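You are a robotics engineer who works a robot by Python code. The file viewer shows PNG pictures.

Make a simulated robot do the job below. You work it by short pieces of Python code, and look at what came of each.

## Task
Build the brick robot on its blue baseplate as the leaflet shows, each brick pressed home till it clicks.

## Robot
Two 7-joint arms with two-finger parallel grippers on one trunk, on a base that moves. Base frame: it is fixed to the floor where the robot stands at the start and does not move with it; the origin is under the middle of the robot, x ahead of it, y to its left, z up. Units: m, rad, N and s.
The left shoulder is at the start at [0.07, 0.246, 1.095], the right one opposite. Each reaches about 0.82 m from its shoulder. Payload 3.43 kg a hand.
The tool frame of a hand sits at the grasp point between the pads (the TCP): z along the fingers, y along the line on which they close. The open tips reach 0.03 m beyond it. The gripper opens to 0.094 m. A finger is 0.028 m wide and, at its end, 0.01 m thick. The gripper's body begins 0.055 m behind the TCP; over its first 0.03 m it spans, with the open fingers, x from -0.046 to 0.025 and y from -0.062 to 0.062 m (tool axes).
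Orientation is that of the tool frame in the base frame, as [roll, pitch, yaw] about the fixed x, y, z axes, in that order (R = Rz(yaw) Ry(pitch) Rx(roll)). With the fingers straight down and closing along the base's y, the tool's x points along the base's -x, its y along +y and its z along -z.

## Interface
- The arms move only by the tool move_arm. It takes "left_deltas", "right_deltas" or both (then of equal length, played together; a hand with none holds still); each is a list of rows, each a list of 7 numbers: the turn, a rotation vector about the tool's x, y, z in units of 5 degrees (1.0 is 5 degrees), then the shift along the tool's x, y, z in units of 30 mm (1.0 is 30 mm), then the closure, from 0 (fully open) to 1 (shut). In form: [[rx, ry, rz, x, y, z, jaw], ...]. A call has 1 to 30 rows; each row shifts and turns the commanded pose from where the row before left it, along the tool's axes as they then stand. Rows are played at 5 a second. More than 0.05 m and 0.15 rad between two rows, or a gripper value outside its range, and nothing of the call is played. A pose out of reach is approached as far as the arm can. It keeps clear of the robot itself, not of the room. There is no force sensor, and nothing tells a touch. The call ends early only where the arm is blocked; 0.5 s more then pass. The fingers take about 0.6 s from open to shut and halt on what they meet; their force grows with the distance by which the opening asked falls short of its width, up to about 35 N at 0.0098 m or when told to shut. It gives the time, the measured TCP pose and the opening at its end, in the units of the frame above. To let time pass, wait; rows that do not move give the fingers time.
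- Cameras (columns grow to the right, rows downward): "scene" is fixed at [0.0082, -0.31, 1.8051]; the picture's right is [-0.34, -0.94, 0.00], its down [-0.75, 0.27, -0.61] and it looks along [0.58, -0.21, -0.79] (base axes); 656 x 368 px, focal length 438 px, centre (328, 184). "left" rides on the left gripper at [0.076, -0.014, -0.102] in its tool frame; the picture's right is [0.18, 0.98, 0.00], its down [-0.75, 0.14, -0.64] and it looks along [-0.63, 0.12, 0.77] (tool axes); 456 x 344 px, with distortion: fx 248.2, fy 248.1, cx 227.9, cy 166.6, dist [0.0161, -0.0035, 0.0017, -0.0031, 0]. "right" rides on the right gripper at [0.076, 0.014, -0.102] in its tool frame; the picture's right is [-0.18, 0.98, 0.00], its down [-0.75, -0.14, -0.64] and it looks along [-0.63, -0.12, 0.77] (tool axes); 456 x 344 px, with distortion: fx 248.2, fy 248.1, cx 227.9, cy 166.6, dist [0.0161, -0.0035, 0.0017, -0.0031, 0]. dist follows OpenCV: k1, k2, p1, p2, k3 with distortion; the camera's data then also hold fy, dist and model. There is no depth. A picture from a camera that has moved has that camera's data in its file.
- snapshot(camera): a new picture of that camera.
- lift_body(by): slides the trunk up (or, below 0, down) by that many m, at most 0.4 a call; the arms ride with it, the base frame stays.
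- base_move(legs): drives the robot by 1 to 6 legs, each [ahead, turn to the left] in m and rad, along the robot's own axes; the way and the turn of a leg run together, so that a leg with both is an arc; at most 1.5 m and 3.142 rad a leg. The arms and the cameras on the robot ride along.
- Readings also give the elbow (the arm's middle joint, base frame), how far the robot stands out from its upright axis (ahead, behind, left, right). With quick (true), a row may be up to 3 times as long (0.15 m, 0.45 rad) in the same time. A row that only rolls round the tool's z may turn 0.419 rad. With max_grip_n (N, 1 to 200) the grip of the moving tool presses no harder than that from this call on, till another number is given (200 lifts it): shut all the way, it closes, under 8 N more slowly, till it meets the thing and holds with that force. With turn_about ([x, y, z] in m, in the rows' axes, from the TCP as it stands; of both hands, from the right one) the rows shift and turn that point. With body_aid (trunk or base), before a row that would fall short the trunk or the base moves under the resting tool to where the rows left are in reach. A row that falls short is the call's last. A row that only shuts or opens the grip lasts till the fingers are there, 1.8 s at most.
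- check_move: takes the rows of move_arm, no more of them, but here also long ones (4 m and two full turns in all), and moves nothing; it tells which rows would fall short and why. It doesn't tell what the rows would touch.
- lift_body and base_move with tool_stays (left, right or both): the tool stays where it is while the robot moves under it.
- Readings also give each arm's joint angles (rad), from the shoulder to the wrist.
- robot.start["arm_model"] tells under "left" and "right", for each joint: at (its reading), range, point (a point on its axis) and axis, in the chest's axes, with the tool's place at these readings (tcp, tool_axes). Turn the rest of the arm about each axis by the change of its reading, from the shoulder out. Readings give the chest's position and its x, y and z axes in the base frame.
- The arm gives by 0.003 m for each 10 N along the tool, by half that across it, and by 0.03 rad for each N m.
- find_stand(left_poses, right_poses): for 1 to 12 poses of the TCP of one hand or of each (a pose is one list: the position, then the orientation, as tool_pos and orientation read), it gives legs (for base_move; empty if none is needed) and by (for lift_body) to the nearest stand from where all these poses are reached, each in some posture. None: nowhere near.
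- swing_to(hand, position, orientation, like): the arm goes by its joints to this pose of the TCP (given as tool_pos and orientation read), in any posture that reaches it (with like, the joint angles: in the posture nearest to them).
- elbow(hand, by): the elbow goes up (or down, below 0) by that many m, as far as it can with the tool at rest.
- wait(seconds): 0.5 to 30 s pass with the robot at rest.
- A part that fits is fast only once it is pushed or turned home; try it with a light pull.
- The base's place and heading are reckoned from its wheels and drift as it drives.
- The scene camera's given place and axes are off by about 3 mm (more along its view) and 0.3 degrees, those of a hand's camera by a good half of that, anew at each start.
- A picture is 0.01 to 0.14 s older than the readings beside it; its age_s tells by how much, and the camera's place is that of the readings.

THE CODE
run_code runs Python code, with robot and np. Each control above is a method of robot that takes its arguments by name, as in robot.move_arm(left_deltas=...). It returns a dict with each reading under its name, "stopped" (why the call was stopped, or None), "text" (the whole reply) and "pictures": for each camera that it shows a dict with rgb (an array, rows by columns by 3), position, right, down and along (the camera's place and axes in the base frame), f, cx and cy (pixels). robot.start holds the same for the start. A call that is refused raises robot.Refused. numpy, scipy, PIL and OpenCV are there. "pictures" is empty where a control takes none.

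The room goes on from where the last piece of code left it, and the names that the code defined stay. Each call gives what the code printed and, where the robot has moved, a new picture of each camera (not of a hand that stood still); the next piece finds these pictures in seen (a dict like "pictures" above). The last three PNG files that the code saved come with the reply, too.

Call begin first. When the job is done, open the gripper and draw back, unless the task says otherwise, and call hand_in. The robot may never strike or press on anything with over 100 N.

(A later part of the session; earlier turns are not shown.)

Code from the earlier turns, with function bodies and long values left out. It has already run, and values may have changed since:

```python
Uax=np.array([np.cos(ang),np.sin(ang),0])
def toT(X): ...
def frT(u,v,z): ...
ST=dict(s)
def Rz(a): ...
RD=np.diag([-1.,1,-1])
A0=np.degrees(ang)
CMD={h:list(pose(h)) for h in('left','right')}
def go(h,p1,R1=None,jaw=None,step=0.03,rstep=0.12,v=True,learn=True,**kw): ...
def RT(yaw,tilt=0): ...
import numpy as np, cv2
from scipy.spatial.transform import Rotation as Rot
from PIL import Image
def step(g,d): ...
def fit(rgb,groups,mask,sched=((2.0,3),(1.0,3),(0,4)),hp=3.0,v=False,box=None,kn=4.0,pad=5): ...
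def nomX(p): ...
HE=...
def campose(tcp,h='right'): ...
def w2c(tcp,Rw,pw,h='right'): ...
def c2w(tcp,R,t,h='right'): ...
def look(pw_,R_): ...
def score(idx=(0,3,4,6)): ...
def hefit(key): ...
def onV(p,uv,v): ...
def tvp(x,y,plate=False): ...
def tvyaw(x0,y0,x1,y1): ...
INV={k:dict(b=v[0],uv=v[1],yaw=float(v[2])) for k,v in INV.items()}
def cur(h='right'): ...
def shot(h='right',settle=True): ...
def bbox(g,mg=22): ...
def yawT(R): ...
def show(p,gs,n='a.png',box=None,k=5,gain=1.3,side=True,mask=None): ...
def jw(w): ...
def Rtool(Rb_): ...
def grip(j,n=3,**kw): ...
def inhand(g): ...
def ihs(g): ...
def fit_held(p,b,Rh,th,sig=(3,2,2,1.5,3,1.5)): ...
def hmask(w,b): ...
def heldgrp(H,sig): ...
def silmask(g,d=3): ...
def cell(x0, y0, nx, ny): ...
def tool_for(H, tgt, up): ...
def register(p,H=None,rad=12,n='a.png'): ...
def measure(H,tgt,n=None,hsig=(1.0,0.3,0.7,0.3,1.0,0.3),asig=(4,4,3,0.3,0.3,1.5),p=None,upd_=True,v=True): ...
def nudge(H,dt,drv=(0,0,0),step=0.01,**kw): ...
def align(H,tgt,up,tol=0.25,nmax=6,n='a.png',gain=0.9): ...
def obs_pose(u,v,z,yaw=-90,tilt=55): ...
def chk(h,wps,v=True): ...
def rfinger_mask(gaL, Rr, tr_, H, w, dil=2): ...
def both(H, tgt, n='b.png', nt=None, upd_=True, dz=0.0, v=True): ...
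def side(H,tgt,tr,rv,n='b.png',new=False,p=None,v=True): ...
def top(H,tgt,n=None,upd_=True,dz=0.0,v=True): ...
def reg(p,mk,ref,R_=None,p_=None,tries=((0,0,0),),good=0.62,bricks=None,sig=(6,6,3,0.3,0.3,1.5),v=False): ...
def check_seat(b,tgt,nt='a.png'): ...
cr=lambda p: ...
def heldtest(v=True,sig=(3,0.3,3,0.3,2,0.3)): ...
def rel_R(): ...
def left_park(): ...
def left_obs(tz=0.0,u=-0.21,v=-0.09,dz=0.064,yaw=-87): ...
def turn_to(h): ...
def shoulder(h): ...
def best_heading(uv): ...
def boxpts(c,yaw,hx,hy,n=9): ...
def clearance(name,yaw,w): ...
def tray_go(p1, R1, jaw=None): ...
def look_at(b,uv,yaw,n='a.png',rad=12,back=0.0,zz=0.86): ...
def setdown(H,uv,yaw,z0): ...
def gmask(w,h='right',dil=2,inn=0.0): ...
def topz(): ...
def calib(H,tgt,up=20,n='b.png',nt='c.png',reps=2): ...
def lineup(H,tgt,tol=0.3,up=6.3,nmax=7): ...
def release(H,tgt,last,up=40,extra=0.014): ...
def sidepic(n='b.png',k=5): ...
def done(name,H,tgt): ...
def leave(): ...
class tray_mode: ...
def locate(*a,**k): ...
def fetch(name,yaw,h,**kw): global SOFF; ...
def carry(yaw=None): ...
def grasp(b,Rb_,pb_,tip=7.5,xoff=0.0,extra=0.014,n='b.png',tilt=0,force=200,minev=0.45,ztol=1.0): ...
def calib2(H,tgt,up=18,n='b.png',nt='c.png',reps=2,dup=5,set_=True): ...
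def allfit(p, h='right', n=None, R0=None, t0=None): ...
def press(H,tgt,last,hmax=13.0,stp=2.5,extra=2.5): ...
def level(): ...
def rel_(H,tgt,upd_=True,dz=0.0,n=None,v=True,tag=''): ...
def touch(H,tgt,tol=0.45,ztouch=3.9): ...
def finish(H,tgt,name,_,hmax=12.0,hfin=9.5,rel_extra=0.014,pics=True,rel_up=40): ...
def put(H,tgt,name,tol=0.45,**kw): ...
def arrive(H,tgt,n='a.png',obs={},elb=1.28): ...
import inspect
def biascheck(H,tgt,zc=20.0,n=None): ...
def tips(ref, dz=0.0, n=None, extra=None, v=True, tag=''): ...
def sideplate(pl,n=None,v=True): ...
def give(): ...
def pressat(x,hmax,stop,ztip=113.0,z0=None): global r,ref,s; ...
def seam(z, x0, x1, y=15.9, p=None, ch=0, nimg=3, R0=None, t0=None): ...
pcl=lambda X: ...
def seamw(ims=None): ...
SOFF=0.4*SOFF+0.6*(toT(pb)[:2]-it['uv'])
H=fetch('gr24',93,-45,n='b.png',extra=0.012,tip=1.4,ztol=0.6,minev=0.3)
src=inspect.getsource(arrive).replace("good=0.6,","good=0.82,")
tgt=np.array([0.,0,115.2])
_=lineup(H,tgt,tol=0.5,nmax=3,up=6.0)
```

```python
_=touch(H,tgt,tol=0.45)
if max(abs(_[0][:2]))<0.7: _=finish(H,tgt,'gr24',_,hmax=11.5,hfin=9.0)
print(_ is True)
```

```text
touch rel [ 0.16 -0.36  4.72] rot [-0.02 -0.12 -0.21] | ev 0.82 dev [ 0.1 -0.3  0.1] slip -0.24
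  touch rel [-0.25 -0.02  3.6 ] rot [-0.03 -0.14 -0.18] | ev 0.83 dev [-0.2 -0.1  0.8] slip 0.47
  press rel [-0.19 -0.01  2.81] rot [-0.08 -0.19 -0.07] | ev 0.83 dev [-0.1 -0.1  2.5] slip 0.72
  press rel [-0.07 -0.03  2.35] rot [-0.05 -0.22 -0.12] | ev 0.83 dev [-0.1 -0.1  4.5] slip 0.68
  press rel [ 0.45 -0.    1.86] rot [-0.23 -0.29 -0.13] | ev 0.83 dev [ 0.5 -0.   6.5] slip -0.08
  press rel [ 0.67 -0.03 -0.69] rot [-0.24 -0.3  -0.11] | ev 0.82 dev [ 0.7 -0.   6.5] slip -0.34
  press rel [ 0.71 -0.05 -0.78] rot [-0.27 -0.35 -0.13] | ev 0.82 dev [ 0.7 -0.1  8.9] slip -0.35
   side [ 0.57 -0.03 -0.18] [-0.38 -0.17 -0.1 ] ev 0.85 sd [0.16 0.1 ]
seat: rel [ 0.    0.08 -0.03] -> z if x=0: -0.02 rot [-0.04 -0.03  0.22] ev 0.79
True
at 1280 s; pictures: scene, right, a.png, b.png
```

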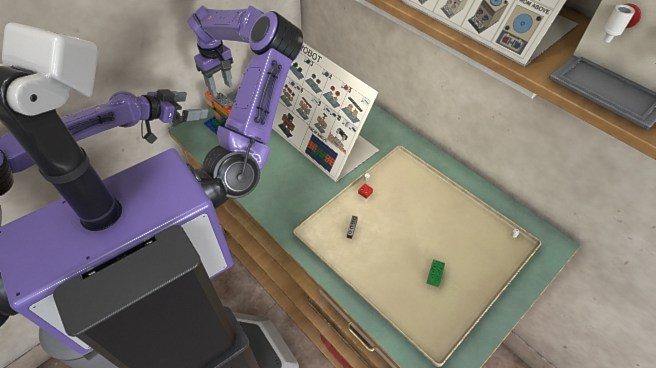

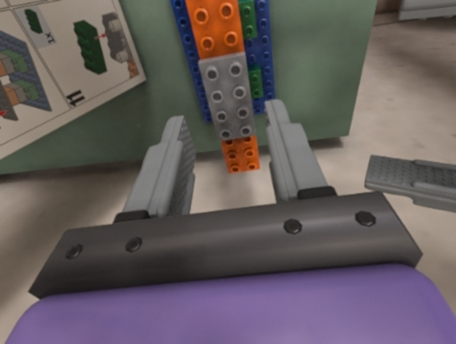

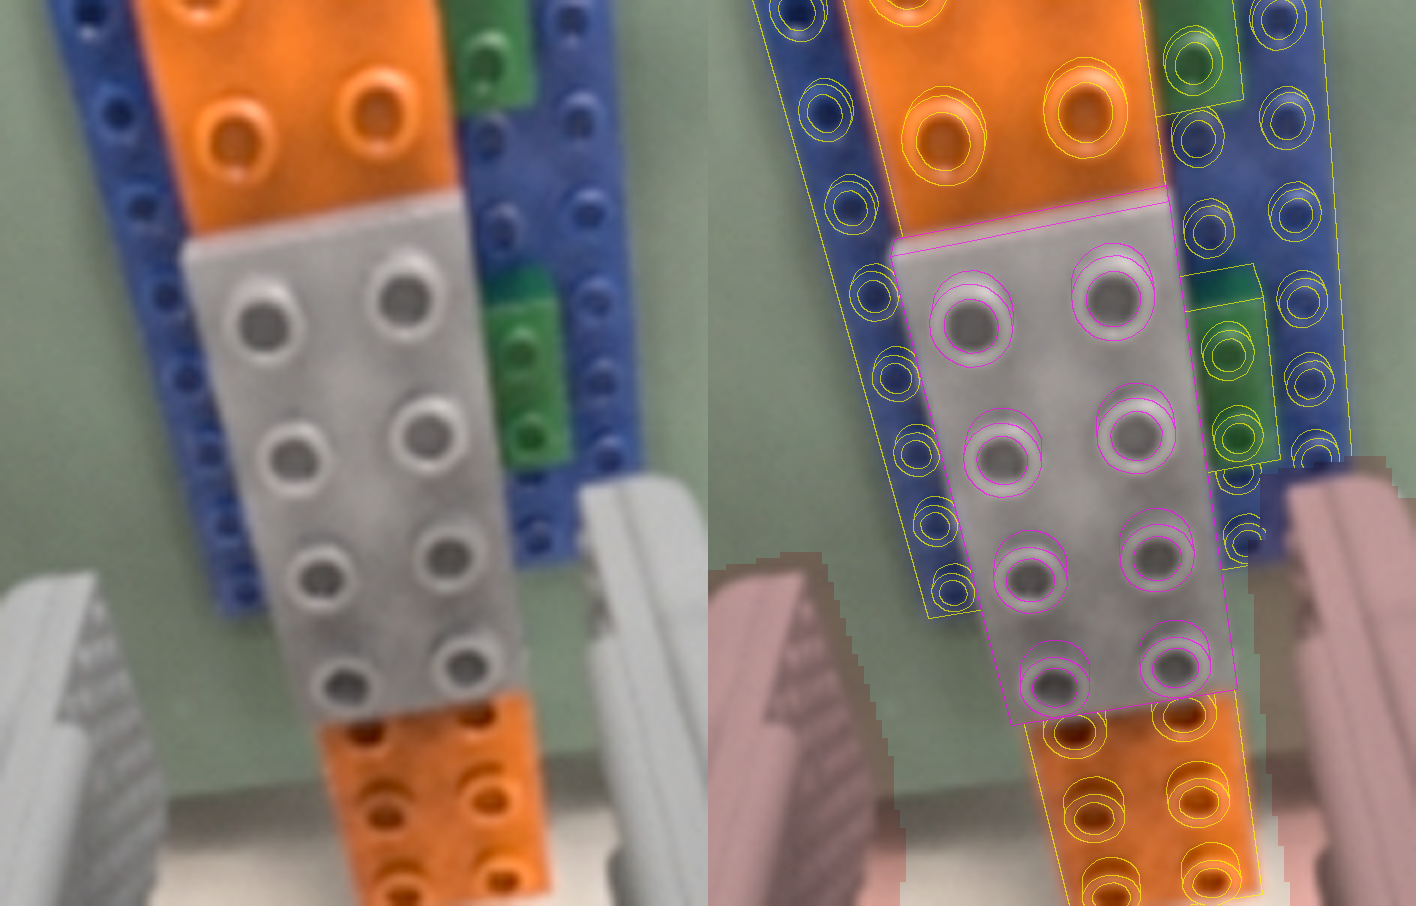

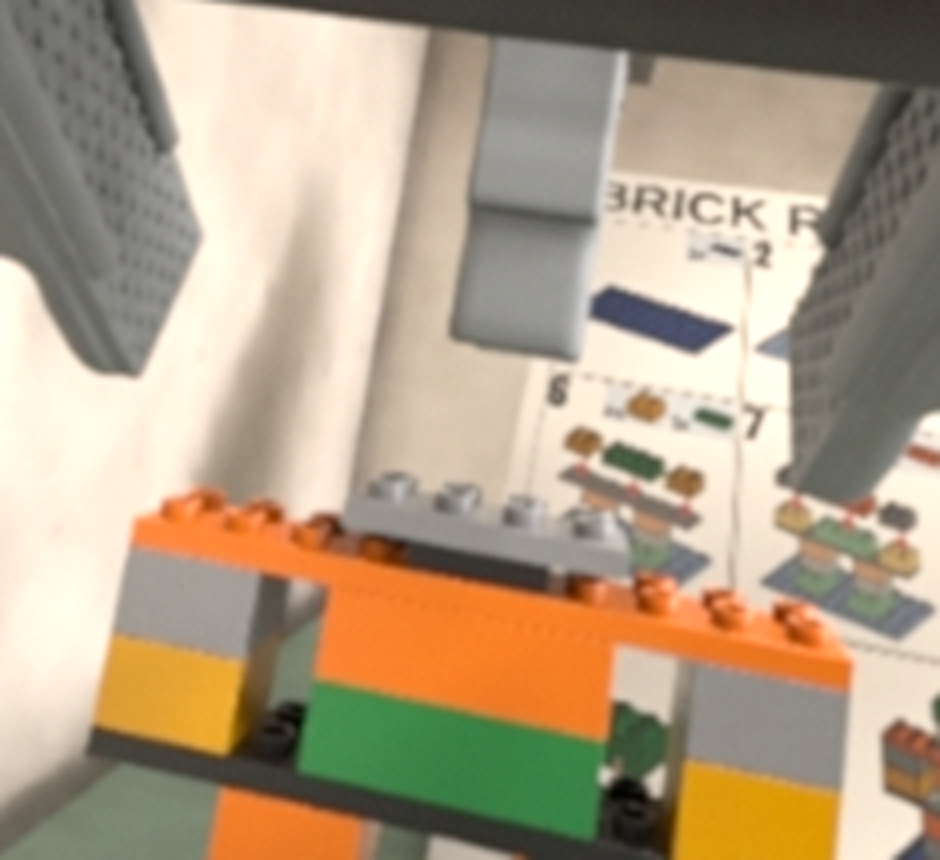

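```python
leave();turn_to(-45)
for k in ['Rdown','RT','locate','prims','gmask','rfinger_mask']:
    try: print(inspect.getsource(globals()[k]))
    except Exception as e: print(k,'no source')
it=INV['wA'];print(SOFF)
Rb,pb,o=look_at(it['b'],np.array([-0.6356,0.307]),-12,rad=12,back=0.04,zz=0.87)
```

```text
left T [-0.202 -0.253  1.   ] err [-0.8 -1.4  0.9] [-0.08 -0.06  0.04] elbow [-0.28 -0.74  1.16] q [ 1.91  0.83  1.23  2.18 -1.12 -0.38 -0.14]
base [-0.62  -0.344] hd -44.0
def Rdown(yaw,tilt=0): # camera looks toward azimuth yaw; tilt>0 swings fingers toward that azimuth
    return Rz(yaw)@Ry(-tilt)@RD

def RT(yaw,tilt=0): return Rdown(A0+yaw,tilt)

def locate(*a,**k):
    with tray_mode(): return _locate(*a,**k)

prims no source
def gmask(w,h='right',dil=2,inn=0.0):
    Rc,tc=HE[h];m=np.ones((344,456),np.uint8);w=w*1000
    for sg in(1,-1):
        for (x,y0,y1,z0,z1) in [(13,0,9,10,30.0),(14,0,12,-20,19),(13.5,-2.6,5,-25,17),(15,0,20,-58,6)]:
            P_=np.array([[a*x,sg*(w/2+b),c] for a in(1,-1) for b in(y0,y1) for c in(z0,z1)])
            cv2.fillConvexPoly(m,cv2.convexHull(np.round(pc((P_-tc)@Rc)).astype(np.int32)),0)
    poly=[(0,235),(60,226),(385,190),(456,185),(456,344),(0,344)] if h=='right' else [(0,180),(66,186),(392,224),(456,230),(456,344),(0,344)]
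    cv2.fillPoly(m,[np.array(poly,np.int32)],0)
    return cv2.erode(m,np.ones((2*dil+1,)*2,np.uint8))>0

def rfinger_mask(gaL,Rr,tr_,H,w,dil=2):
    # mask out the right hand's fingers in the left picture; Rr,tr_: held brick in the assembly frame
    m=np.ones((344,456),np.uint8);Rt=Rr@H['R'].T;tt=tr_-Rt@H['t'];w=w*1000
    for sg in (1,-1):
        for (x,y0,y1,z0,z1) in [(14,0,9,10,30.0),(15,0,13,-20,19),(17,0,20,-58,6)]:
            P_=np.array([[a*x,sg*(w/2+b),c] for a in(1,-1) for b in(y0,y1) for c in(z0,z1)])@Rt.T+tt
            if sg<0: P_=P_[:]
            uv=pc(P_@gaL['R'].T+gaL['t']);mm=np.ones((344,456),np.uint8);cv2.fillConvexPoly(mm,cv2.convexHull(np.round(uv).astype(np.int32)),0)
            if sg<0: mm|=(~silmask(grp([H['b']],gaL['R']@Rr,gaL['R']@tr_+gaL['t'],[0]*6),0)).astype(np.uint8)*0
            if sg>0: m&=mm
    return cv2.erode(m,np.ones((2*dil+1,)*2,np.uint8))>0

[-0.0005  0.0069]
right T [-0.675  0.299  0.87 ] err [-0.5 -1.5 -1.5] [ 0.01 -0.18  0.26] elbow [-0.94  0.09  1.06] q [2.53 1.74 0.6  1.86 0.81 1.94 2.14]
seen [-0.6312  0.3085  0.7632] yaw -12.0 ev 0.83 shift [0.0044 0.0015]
at 1292 s; pictures: scene, right, left, a.png
```

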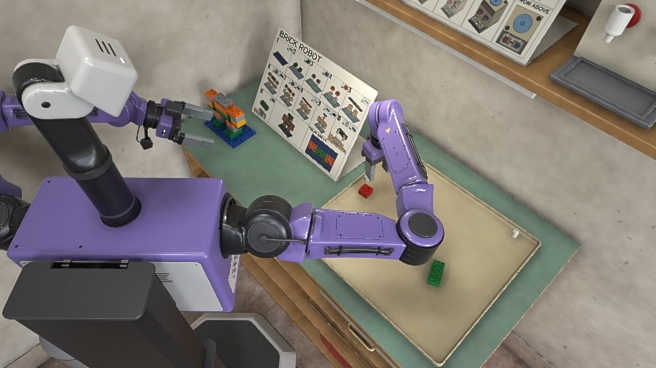

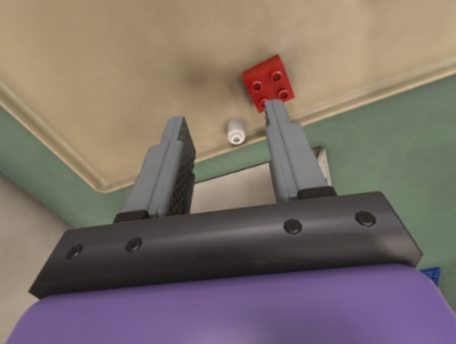

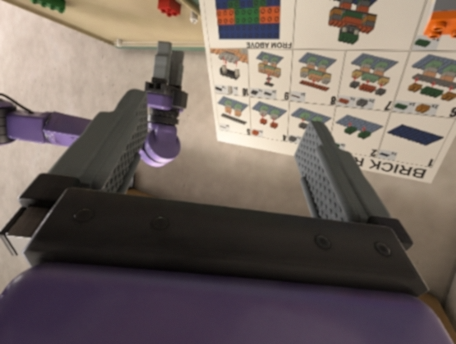

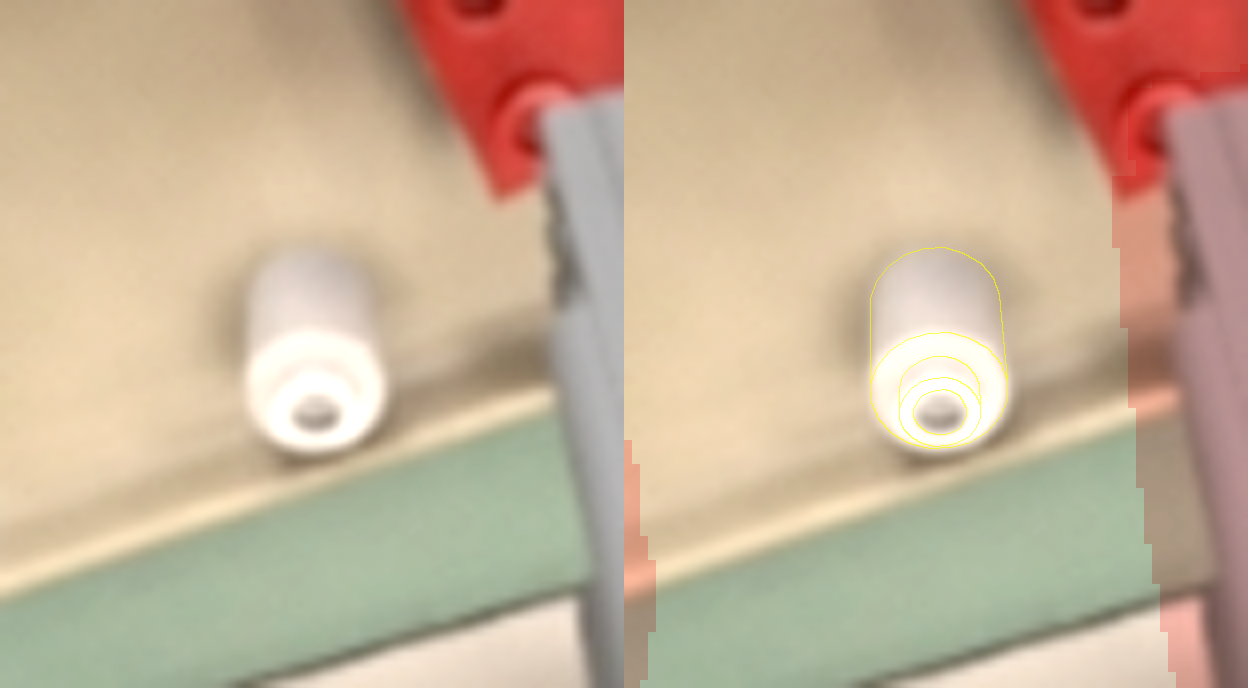

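```python
p=shot()
def bp(p,u,v,z,h='right'):
    Rc,tc=HE[h];t0,R0=p['cmd'];K=np.array([[248.2,0,227.9],[0,248.1,166.6],[0,0,1]]);x=cv2.undistortPoints(np.array([[[u,v]]],float),K,np.array([0.0161,-0.0035,0.0017,-0.0031,0]))[0,0]
    d=R0@Rc@np.array([x[0],x[1],1]);o_=t0+R0@tc/1000;return toT(o_+d*(z-o_[2])/d[2]).round(4)
print('round top',bp(p,236,138.5,0.766+0.0235))
R_,p_,g,o=locate(p,[INV['red']['b']],Rz(A0+2),frT(-0.667,0.269,0.766),rad=9,stp=3,sig=(10,10,0.5,0.2,0.2,6),key='cmd',nbest=4,mask=gmask(p['w']))
print('red',toT(p_).round(4),yawT(R_),o['ev']);REDP=(R_,p_)
im=cv2.resize(p['rgb'][40:230,120:380],None,fx=5,fy=5,interpolation=cv2.INTER_CUBIC);Image.fromarray(im).save('a.png')
for u,v in [(200,182.5),(230,174),(265,164)]: print('leaflet base',bp(p,u,v,0.761))
for u,v in [(200,158.5),(220,152),(260,139.5),(320,119)]: print('rim top',bp(p,u,v,0.776))
```

```text
round top [-0.6335  0.3077  0.7895]
red [-0.6647  0.2674  0.7672] 4.709254075844171 0.8413173014094343
leaflet base [-0.5743  0.3756  0.761 ]
leaflet base [-0.5731  0.3379  0.761 ]
leaflet base [-0.572   0.2964  0.761 ]
rim top [-0.6165  0.353   0.776 ]
rim top [-0.6163  0.3311  0.776 ]
rim top [-0.6153  0.2899  0.776 ]
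rim top [-0.6157  0.2335  0.776 ]
at 1292 s; pictures: scene, a.png
```

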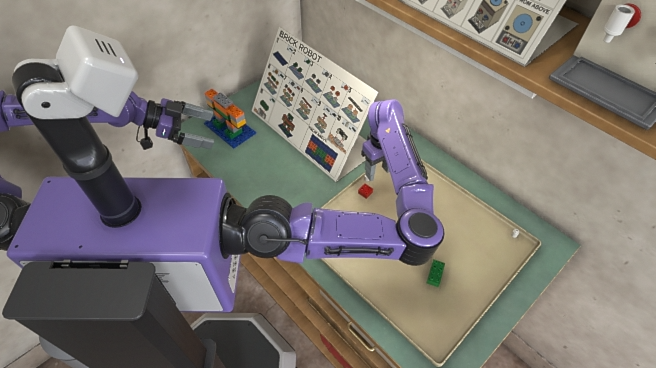

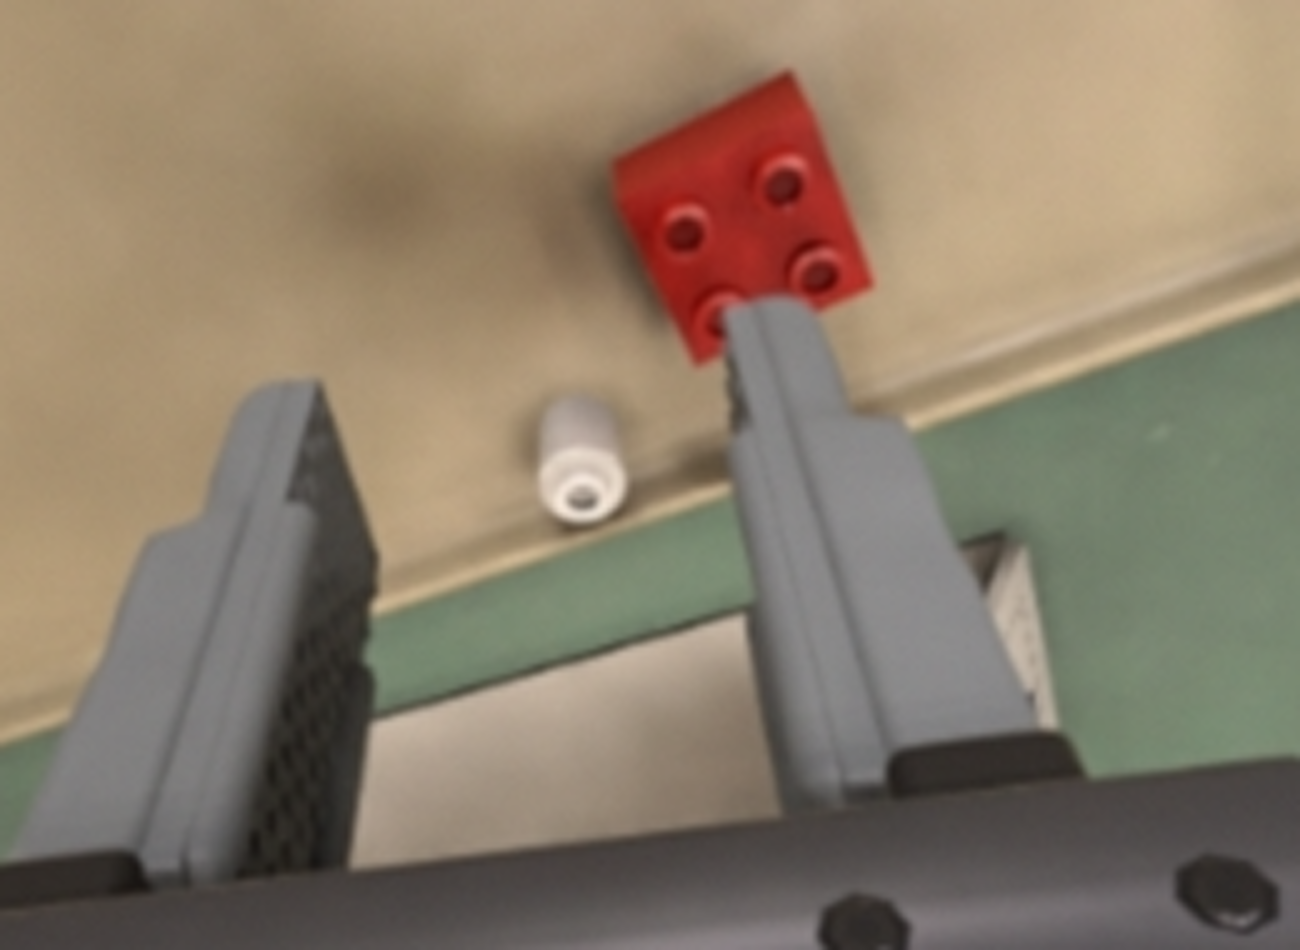

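```python
def fclear(uv,yaw,tilt,w,tip,xoff=0):
    Rt=RT(yaw,tilt);p0=frT(*uv,0.766+tip/1000)-Rt@np.array([xoff/1000,0,0.03]);P=[]
    for sg in (1,-1):
        for (x,y0,y1,z0,z1) in [(14,0,10,10,30),(15,0,15,-20,14)]:
            P+=[[a,sg*(w/2+b),c] for a in np.linspace(-x,x,9) for b in np.linspace(y0,y1,4) for c in np.linspace(z0,z1,9)]
    P=np.array(P)/1000@Rt.T+p0;T_=np.array([toT(q) for q in P])
    q=(P-REDP[1])@REDP[0]*1000;d=np.linalg.norm(np.maximum(np.c_[abs(q[:,:2])-16,q[:,2]-23],0),axis=1).min()
    rim=np.array([[u,0.766+0.011*min((u+0.625)/0.007,1)] for u in np.linspace(-0.625,-0.612,14)])
    dr=np.linalg.norm(T_[:,None,[0,2]]-rim[None],axis=2).min()*1000
    body=np.array([[a,b,c] for a in(-.046,.025) for b in (-.062,0,.062) for c in(-.055,-.085)])@Rt.T+p0
    return round(d,1),round(dr,1),round(max(toT(b)[0] for b in body),3)
uv=np.array([-0.6335,0.3077])
for yaw in (0,-8,-15):
    for tip in (9,11): print(yaw,tip,fclear(uv,yaw,12,26,tip),fclear(uv,yaw,12,26,tip,xoff=-2))
def rtp(pb_,yaw,tilt,tip,up,xoff=0):
    Rt=RT(yaw,tilt);return pb_+[0,0,(tip+up)/1000]-Rt@np.array([xoff/1000,0,0.03]),Rt
def rfit(pb_,yaw,n=None,z=0.766,sz=0.3,rad=4):
    p=shot();R_,p_,g,o=locate(p,[RB],Rz(A0+yaw),np.r_[pb_[:2],z],rad=rad,stp=2,sig=(4,4,sz,0.2,0.2,0.001),key='cmd',nbest=2,mask=gmask(p['w'],dil=1))
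    print('round at',toT(p_).round(4),'in tool',*ihs(g),'ev',round(o['ev'],2))
    if n: show(p,[g],n,box=bbox(g,30))
    return p_,g
RB=INV['wA']['b'];pb=frT(*uv,0.766)
w1=rtp(pb,-8,12,10,45);w2=rtp(pb,-8,12,10,20)
assert chk('right',[w1,w2])
go('right',*w1,jaw=jw(0.028),step=0.015);pb,g=rfit(pb,-8)
go('right',*rtp(pb,-8,12,10,20),step=0.012,learn=False);pb,g=rfit(pb,-8,'a.png')
```

```text
0 9 (np.float64(0.0), np.float64(2.0), np.float64(-0.606)) (np.float64(0.0), np.float64(3.4), np.float64(-0.608))
0 11 (np.float64(0.0), np.float64(3.4), np.float64(-0.606)) (np.float64(0.0), np.float64(4.5), np.float64(-0.608))
-8 9 (np.float64(0.3), np.float64(0.9), np.float64(-0.598)) (np.float64(0.0), np.float64(0.8), np.float64(-0.6))
-8 11 (np.float64(0.3), np.float64(2.9), np.float64(-0.598)) (np.float64(0.0), np.float64(2.6), np.float64(-0.6))
-15 9 (np.float64(2.3), np.float64(0.4), np.float64(-0.591)) (np.float64(0.7), np.float64(0.5), np.float64(-0.593))
-15 11 (np.float64(2.5), np.float64(2.2), np.float64(-0.591)) (np.float64(0.7), np.float64(2.3), np.float64(-0.593))
2 every row is in reach
right T [-0.64   0.307  0.85 ] err [ 2.1 -0.6  0.1] [-0.13 -0.07  0.01] elbow [-0.94  0.09  1.05] q [2.63 1.75 0.46 1.83 1.   1.64 2.19]
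round at [-0.634   0.3065  0.7656] in tool [12.6   1.52 83.95] [-0.04 11.89  0.01] ev 0.71
right T [-0.64   0.306  0.825] err [ 2.9 -0.6  0.5] [-0.13 -0.07  0.01] elbow [-0.93  0.09  1.05] q [2.62 1.75 0.39 1.82 1.03 1.53 2.22]
round at [-0.6347  0.3067  0.7655] in tool [ 6.91 -0.38 59.35] [ 0.05 11.82 -0.  ] ev 0.75
at 1295 s; pictures: scene, right, a.png
```

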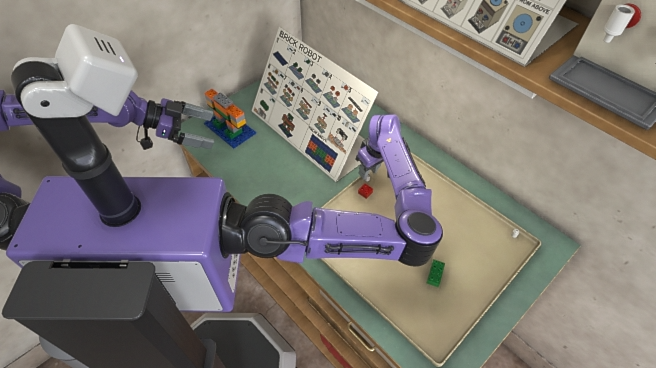

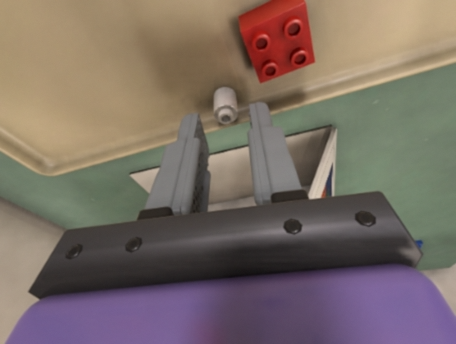

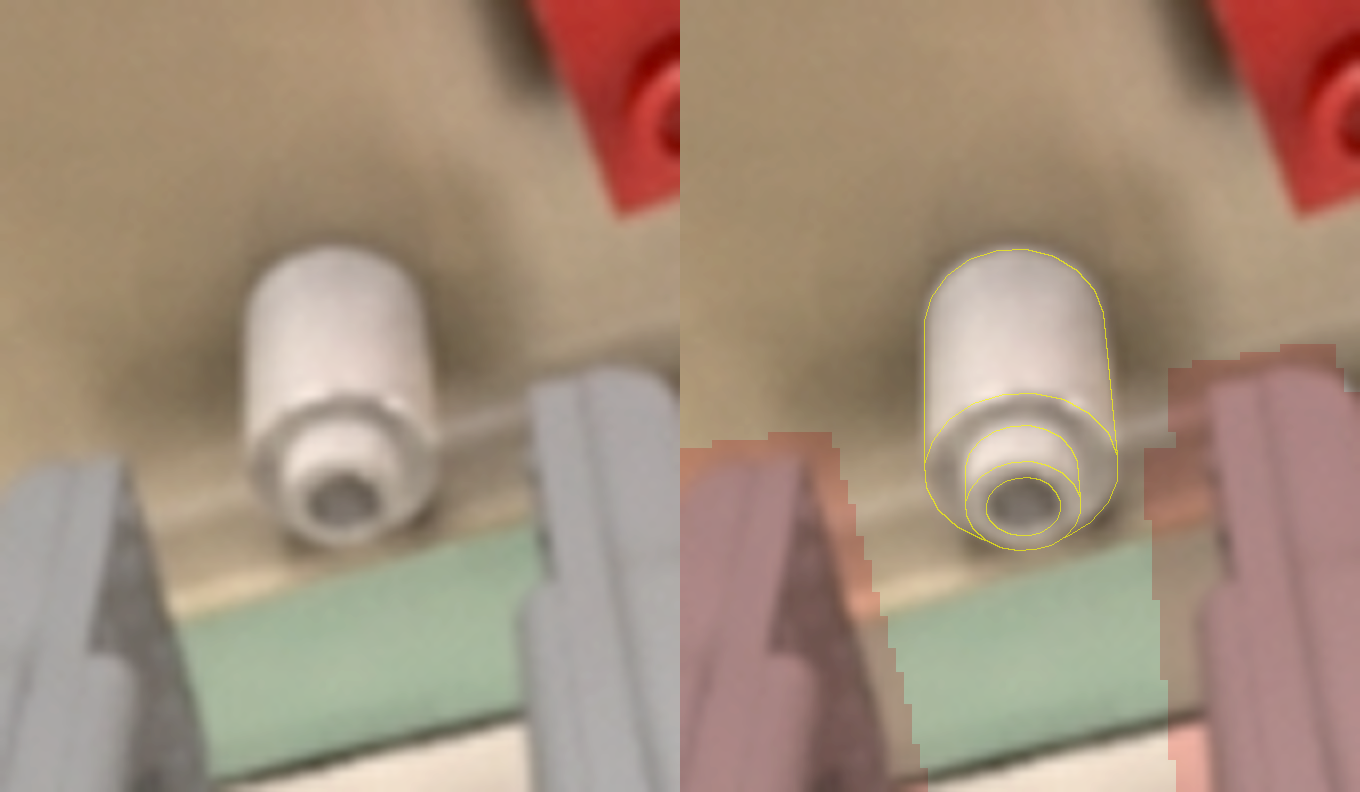

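```python
print(fclear(toT(pb)[:2],-11,12,23,10.8))
go('right',*rtp(pb,-11,12,10.8,15),jaw=jw(0.023),step=0.006,learn=False,v=False);pb,g=rfit(pb,-11)
go('right',*rtp(pb,-11,12,10.8,14),learn=False,v=False);pb,g=rfit(pb,-11)
assert abs(ihs(g)[0][1])<1.8
go('right',*rtp(pb,-11,12,10.8,0),step=0.005,learn=False,v=False);pb,g=rfit(pb,-11,'a.png');print(ST['right_grip_width'])
```

```text
(np.float64(0.1), np.float64(2.7), np.float64(-0.596))
round at [-0.6354  0.3069  0.7656] in tool [ 6.03 -0.29 54.93] [ 0.11 11.84 -0.01] ev 0.75
round at [-0.6335  0.3076  0.7656] in tool [ 3.22 -0.32 54.73] [-0.03 11.87  0.  ] ev 0.71
round at [-0.6346  0.3075  0.7657] in tool [ 3.21 -0.14 40.2 ] [-0.02 11.93  0.  ] ev 0.68
0.0235
at 1300 s; pictures: scene, right, a.png
```

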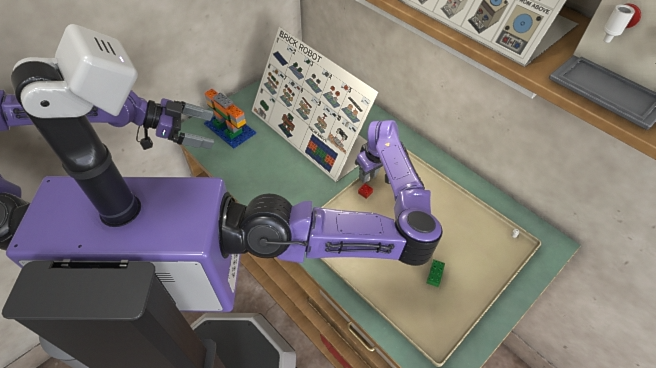

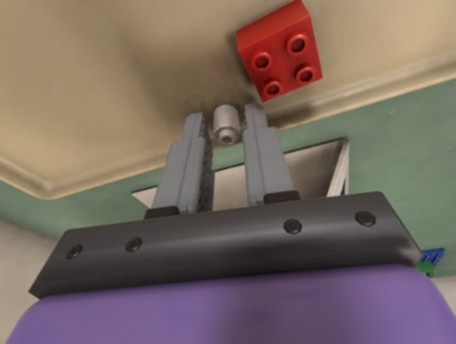

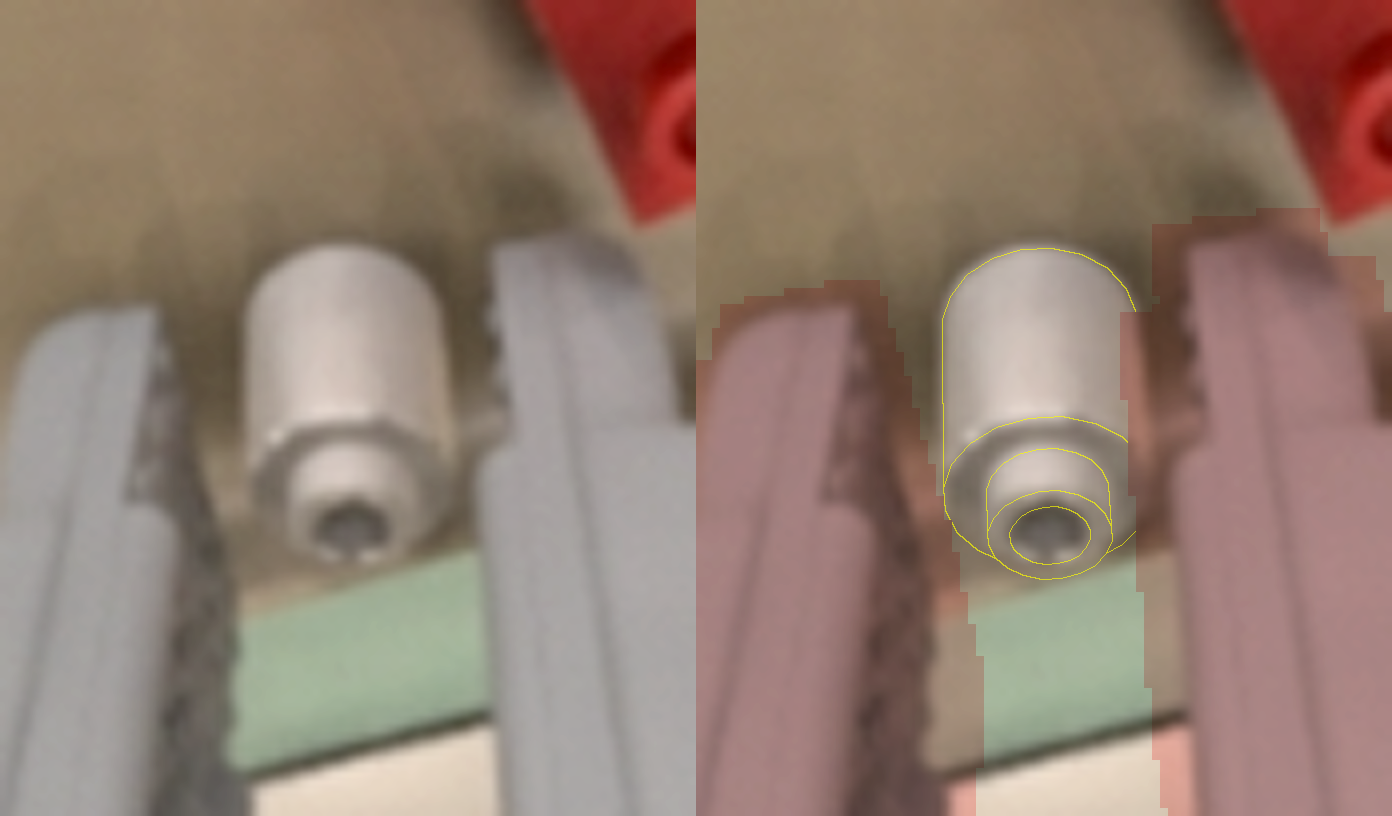

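```python
R_,t_=inhand(g);rv=Rot.from_matrix(R_@RD.T).as_rotvec();t_[1]=0.3
H=dict(b=RB,R=Rot.from_rotvec([np.radians(0.2),rv[1],0]).as_matrix()@RD,t=t_)
grip(jw(0.019),2);grip(1,5,max_grip_n=18);print(ST['right_grip_width'])
go('right',CMD['right'][0]+[0,0,0.035],learn=False,v=False,step=0.012)
go('right',CMD['right'][0]+[0,0,0.02]-0.07*Uax,learn=False,v=False,step=0.015)
p=shot();gh=heldgrp(H,(1.5,0.3,0.6,0.2,0.8,0.001))
with tray_mode(): o=fit(p['rgb'],[gh],hmask(0,RB),sched=((1.5,3),(0,6)),pad=4)
print('held',*ihs(gh),'ev',round(o['ev'],2),'w',p['w']);show(p,[gh],'a.png',mask=hmask(0,RB),box=bbox(gh,20))
```

```text
0.0146
held [ 2.58  0.4  41.11] [ 0.1  11.57  0.01] ev 0.81 w 0.0146
at 1305 s; pictures: scene, right, a.png
```

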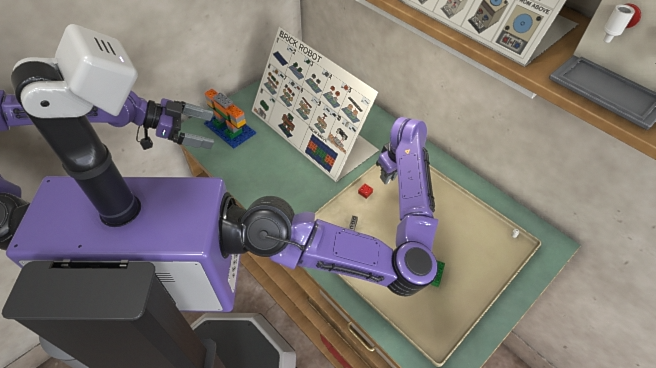

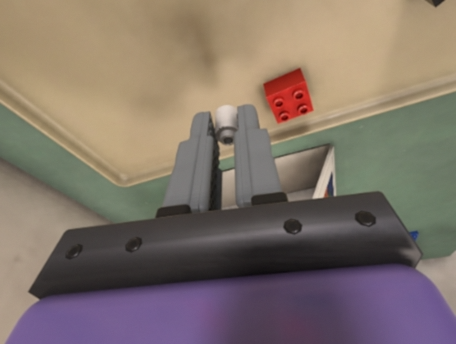

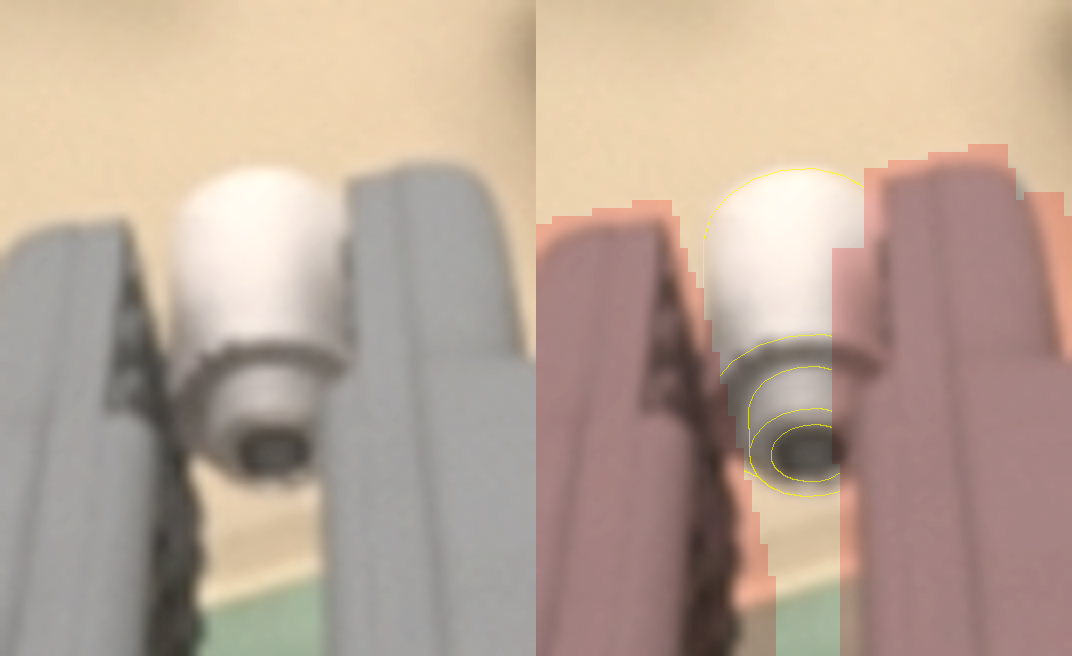

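```python
H['R']=Rot.from_rotvec(np.radians([0.15,11.8,0])).as_matrix()@RD;H['t']=np.array([2.8,0.38,40.8]);H['good']=0.78
tgt=np.array([24.,8,121.6])
arrive(H,tgt,n='a.png',obs=dict(dz=0.045,u=-0.2))
go('right',*tool_for(H,tgt,35),v=False)
calib(H,tgt)
```

```text
right T [-0.625  0.18   1.   ] err [-0.1  0.3  1.6] [-0.23  0.22 -0.04] elbow [-0.93  0.1   1.09] q [2.46 1.65 1.02 2.22 0.82 2.4  2.69]
base [-0.62  -0.343] hd -9.0
right T [-0.193  0.129  0.985] err [0.5 2.3 0.6] [0.05 0.03 0.23] elbow [-0.55  0.14  1.27] q [2.9  0.86 0.06 1.85 1.88 1.17 2.89]
reg shift [-0.4 -4.   0.5] T [-0.169  0.139  0.768] yaw 2.03 ev 0.85
left T [-0.173  0.024  0.95 ] err [-4.   0.2 -0.5] [-0.12  0.25 -0.23] elbow [-0.24 -0.46  1.12] q [ 1.67 -0.13  1.29  1.22 -1.14 -0.33 -0.07]
 rel [-3.62 -2.49 21.62] rot [ 0.05  0.03 -0.37] | ev 0.82 dev [-3.6 -2.5  1.6] slip 0
calib: inhand [ 3.19  0.59 41.86] [ 0.17 11.72 -0.  ] ev 0.89 | top [-3.79 -2.28 20.51] [ 0.02 -0.05 -0.37] side [-3.77 -2.28 20.37] -0.08 ev 0.81 lam 0.08 res [-0.06 -0.05]
 rel [-0.13  0.62 15.48] rot [0.05 0.01 0.09] | ev 0.83 dev [-0.2  0.8 -0.7] slip 0
calib: inhand [ 3.2   0.61 41.85] [ 0.17 11.71 -0.  ] ev 0.86 | top [-0.31  0.86 14.37] [ 0.03 -0.08  0.09] side [-0.7   0.82 16.91] -0.0 ev 0.8 lam -1.59 res [1.05 0.95]
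in-hand [ 3.6   0.68 41.15]
at 1323 s; pictures: scene, right, left, a.png, b.png, c.png
```

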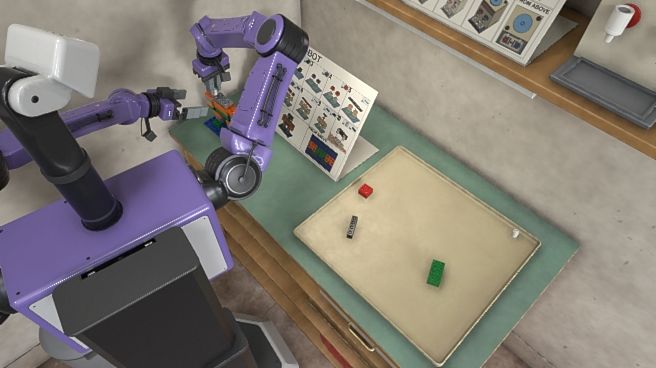

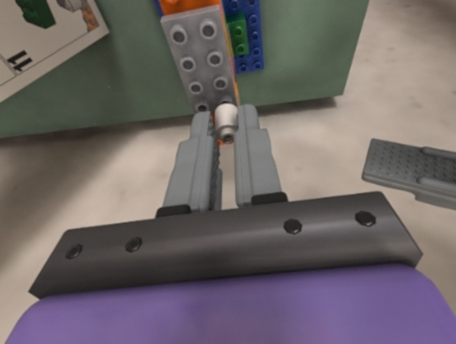

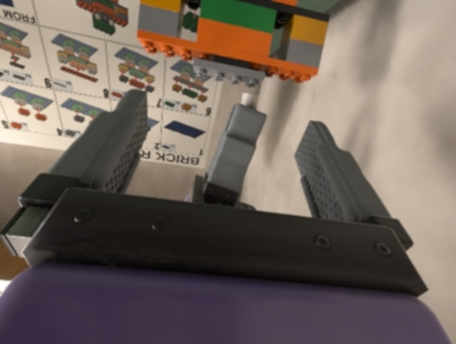

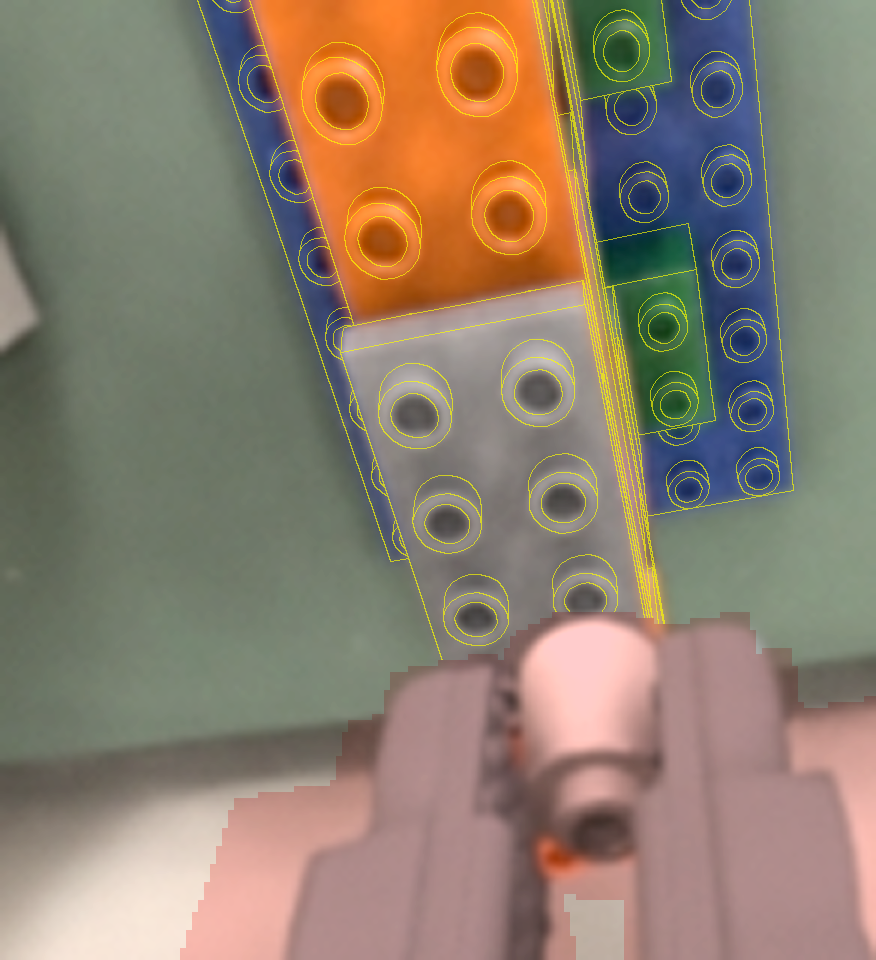

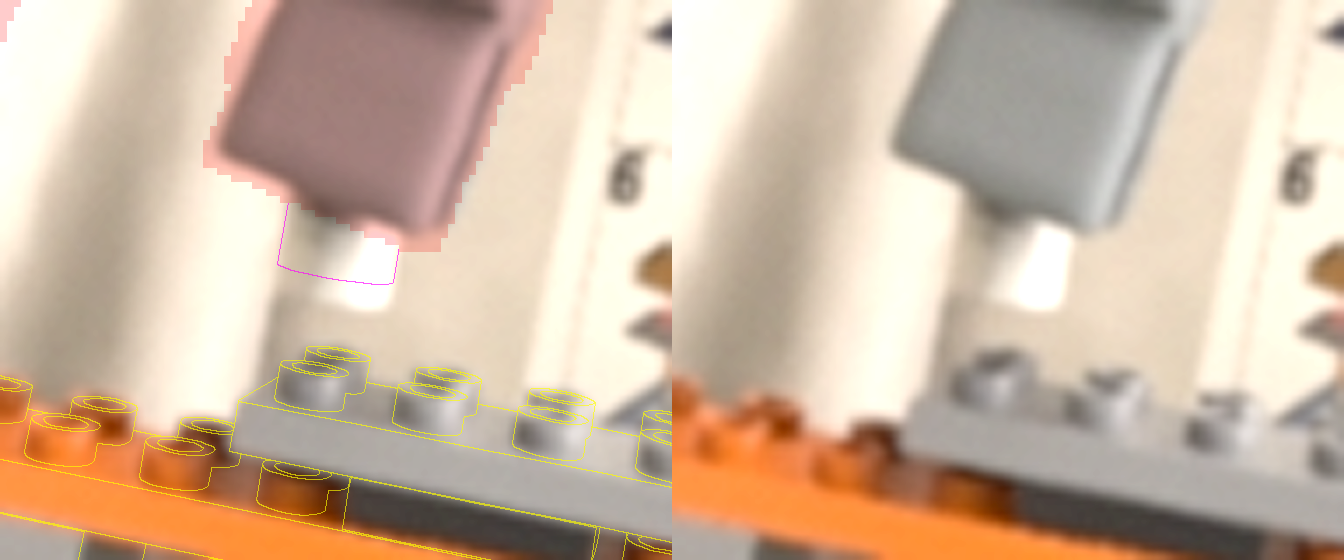

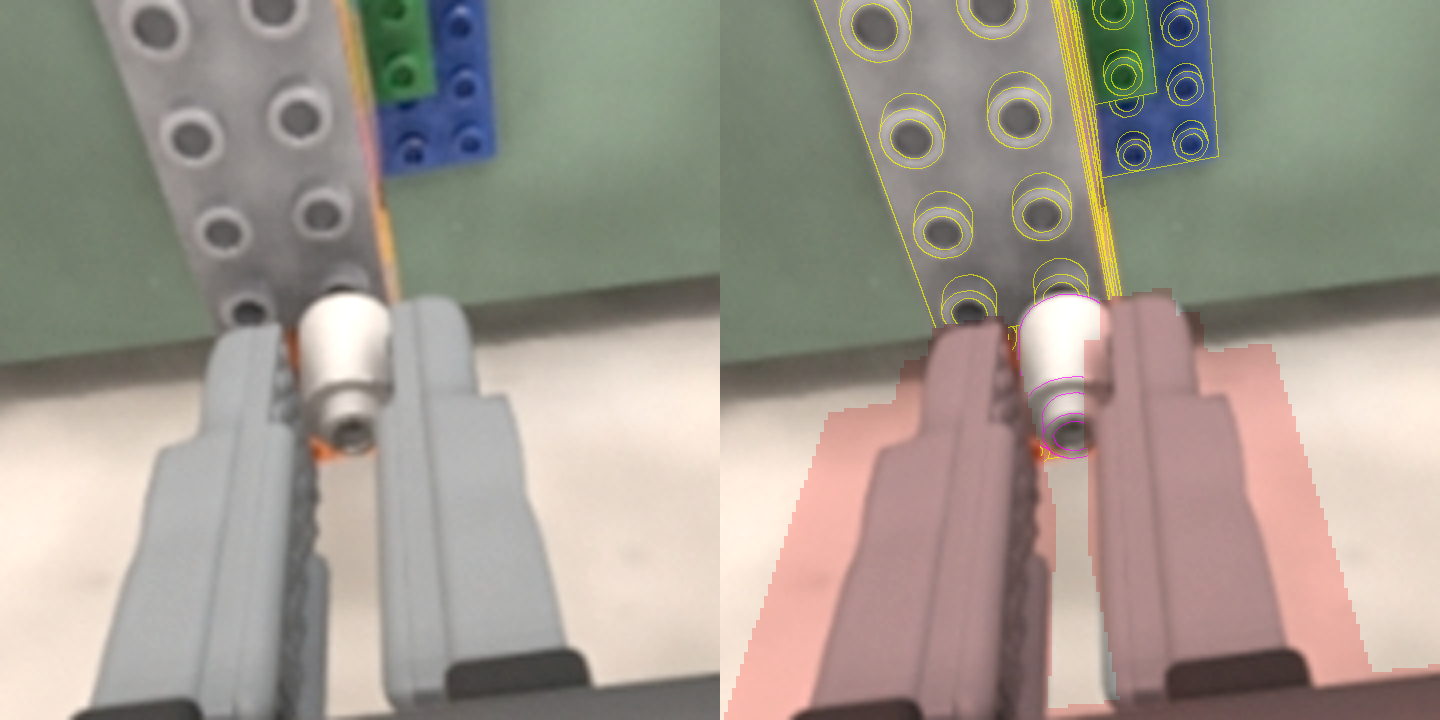

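```python
H['R']=H['top']['R'];H['t']=np.array([3.25,0.5,41.8]);H['good']=0.75
_=lineup(H,tgt,tol=0.35,nmax=6,up=6.3)
t2,r2,pl=side(H,tgt,_[0],_[1],'b.png')
```

```text
al rel [ 0.5  -0.34  6.61] rot [ 0.04 -0.08  0.1 ] | ev 0.83 dev [ 0.5 -0.4 -0.1] slip -0.0
  al rel [1.45 0.13 7.06] rot [ 0.04 -0.06  0.14] | ev 0.84 dev [1.3 0.2 0.7] slip -0.02
  al rel [0.47 0.89 7.58] rot [ 0.04 -0.08  0.08] | ev 0.84 dev [0.1 0.9 1.1] slip -0.05
  al rel [-0.03 -0.36  6.22] rot [ 0.03 -0.08  0.11] | ev 0.83 dev [-0.1 -0.6 -0.4] slip 0.01
  al rel [ 0.03 -0.37  6.16] rot [ 0.05 -0.07  0.12] | ev 0.83 dev [ 0.  -0.3 -0.1] slip 0.0
  al rel [-0.52  0.09  6.86] rot [ 0.03 -0.08  0.14] | ev 0.83 dev [-0.5  0.2  0.6] slip 0.01
   side [-2.07  0.05  6.46] [ 0.05 -0.14  0.16] ev 0.81 sd [0.5  0.22]
at 1330 s; pictures: scene, right, b.png
```

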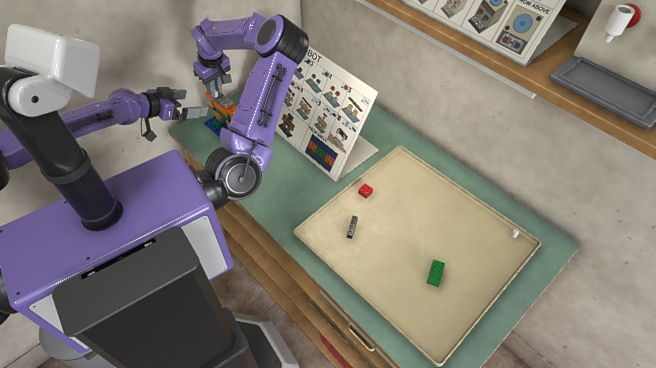

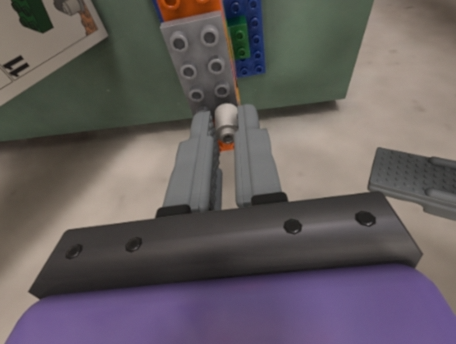

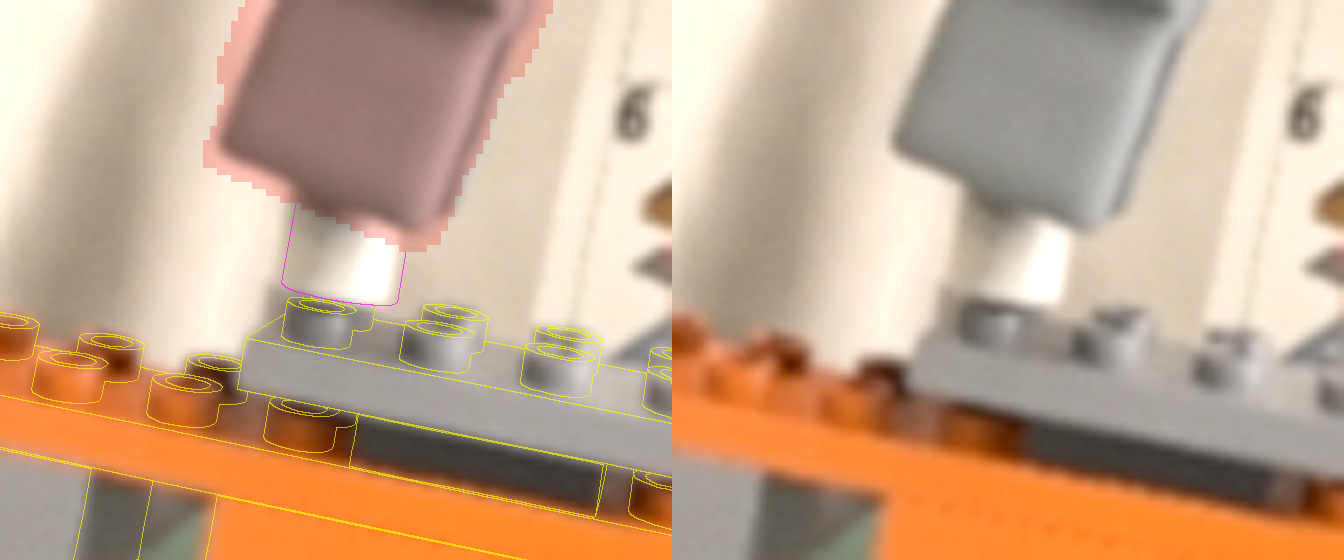

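```python
H['t'][0]+=0.1
_=touch(H,tgt,tol=0.4)
t2,r2,pl=side(H,tgt,_[0],_[1],'b.png')
```

```text
touch rel [0.03 0.01 4.03] rot [ 0.04 -0.12  0.09] | ev 0.82 dev [ 0.2 -0.  -0.6] slip 0.04
  touch rel [ 0.1  -0.02  3.72] rot [ 0.05 -0.12  0.1 ] | ev 0.82 dev [ 0.3 -0.   0.2] slip 0.05
  touch rel [ 0.17 -0.07  3.19] rot [ 0.12 -0.08  0.11] | ev 0.83 dev [ 0.5 -0.2  0.6] slip 0.05
   side [-2.07 -0.16  2.97] [ 0.18 -0.22  0.2 ] ev 0.81 sd [0.31 0.12]
at 1334 s; pictures: scene, right, b.png
```

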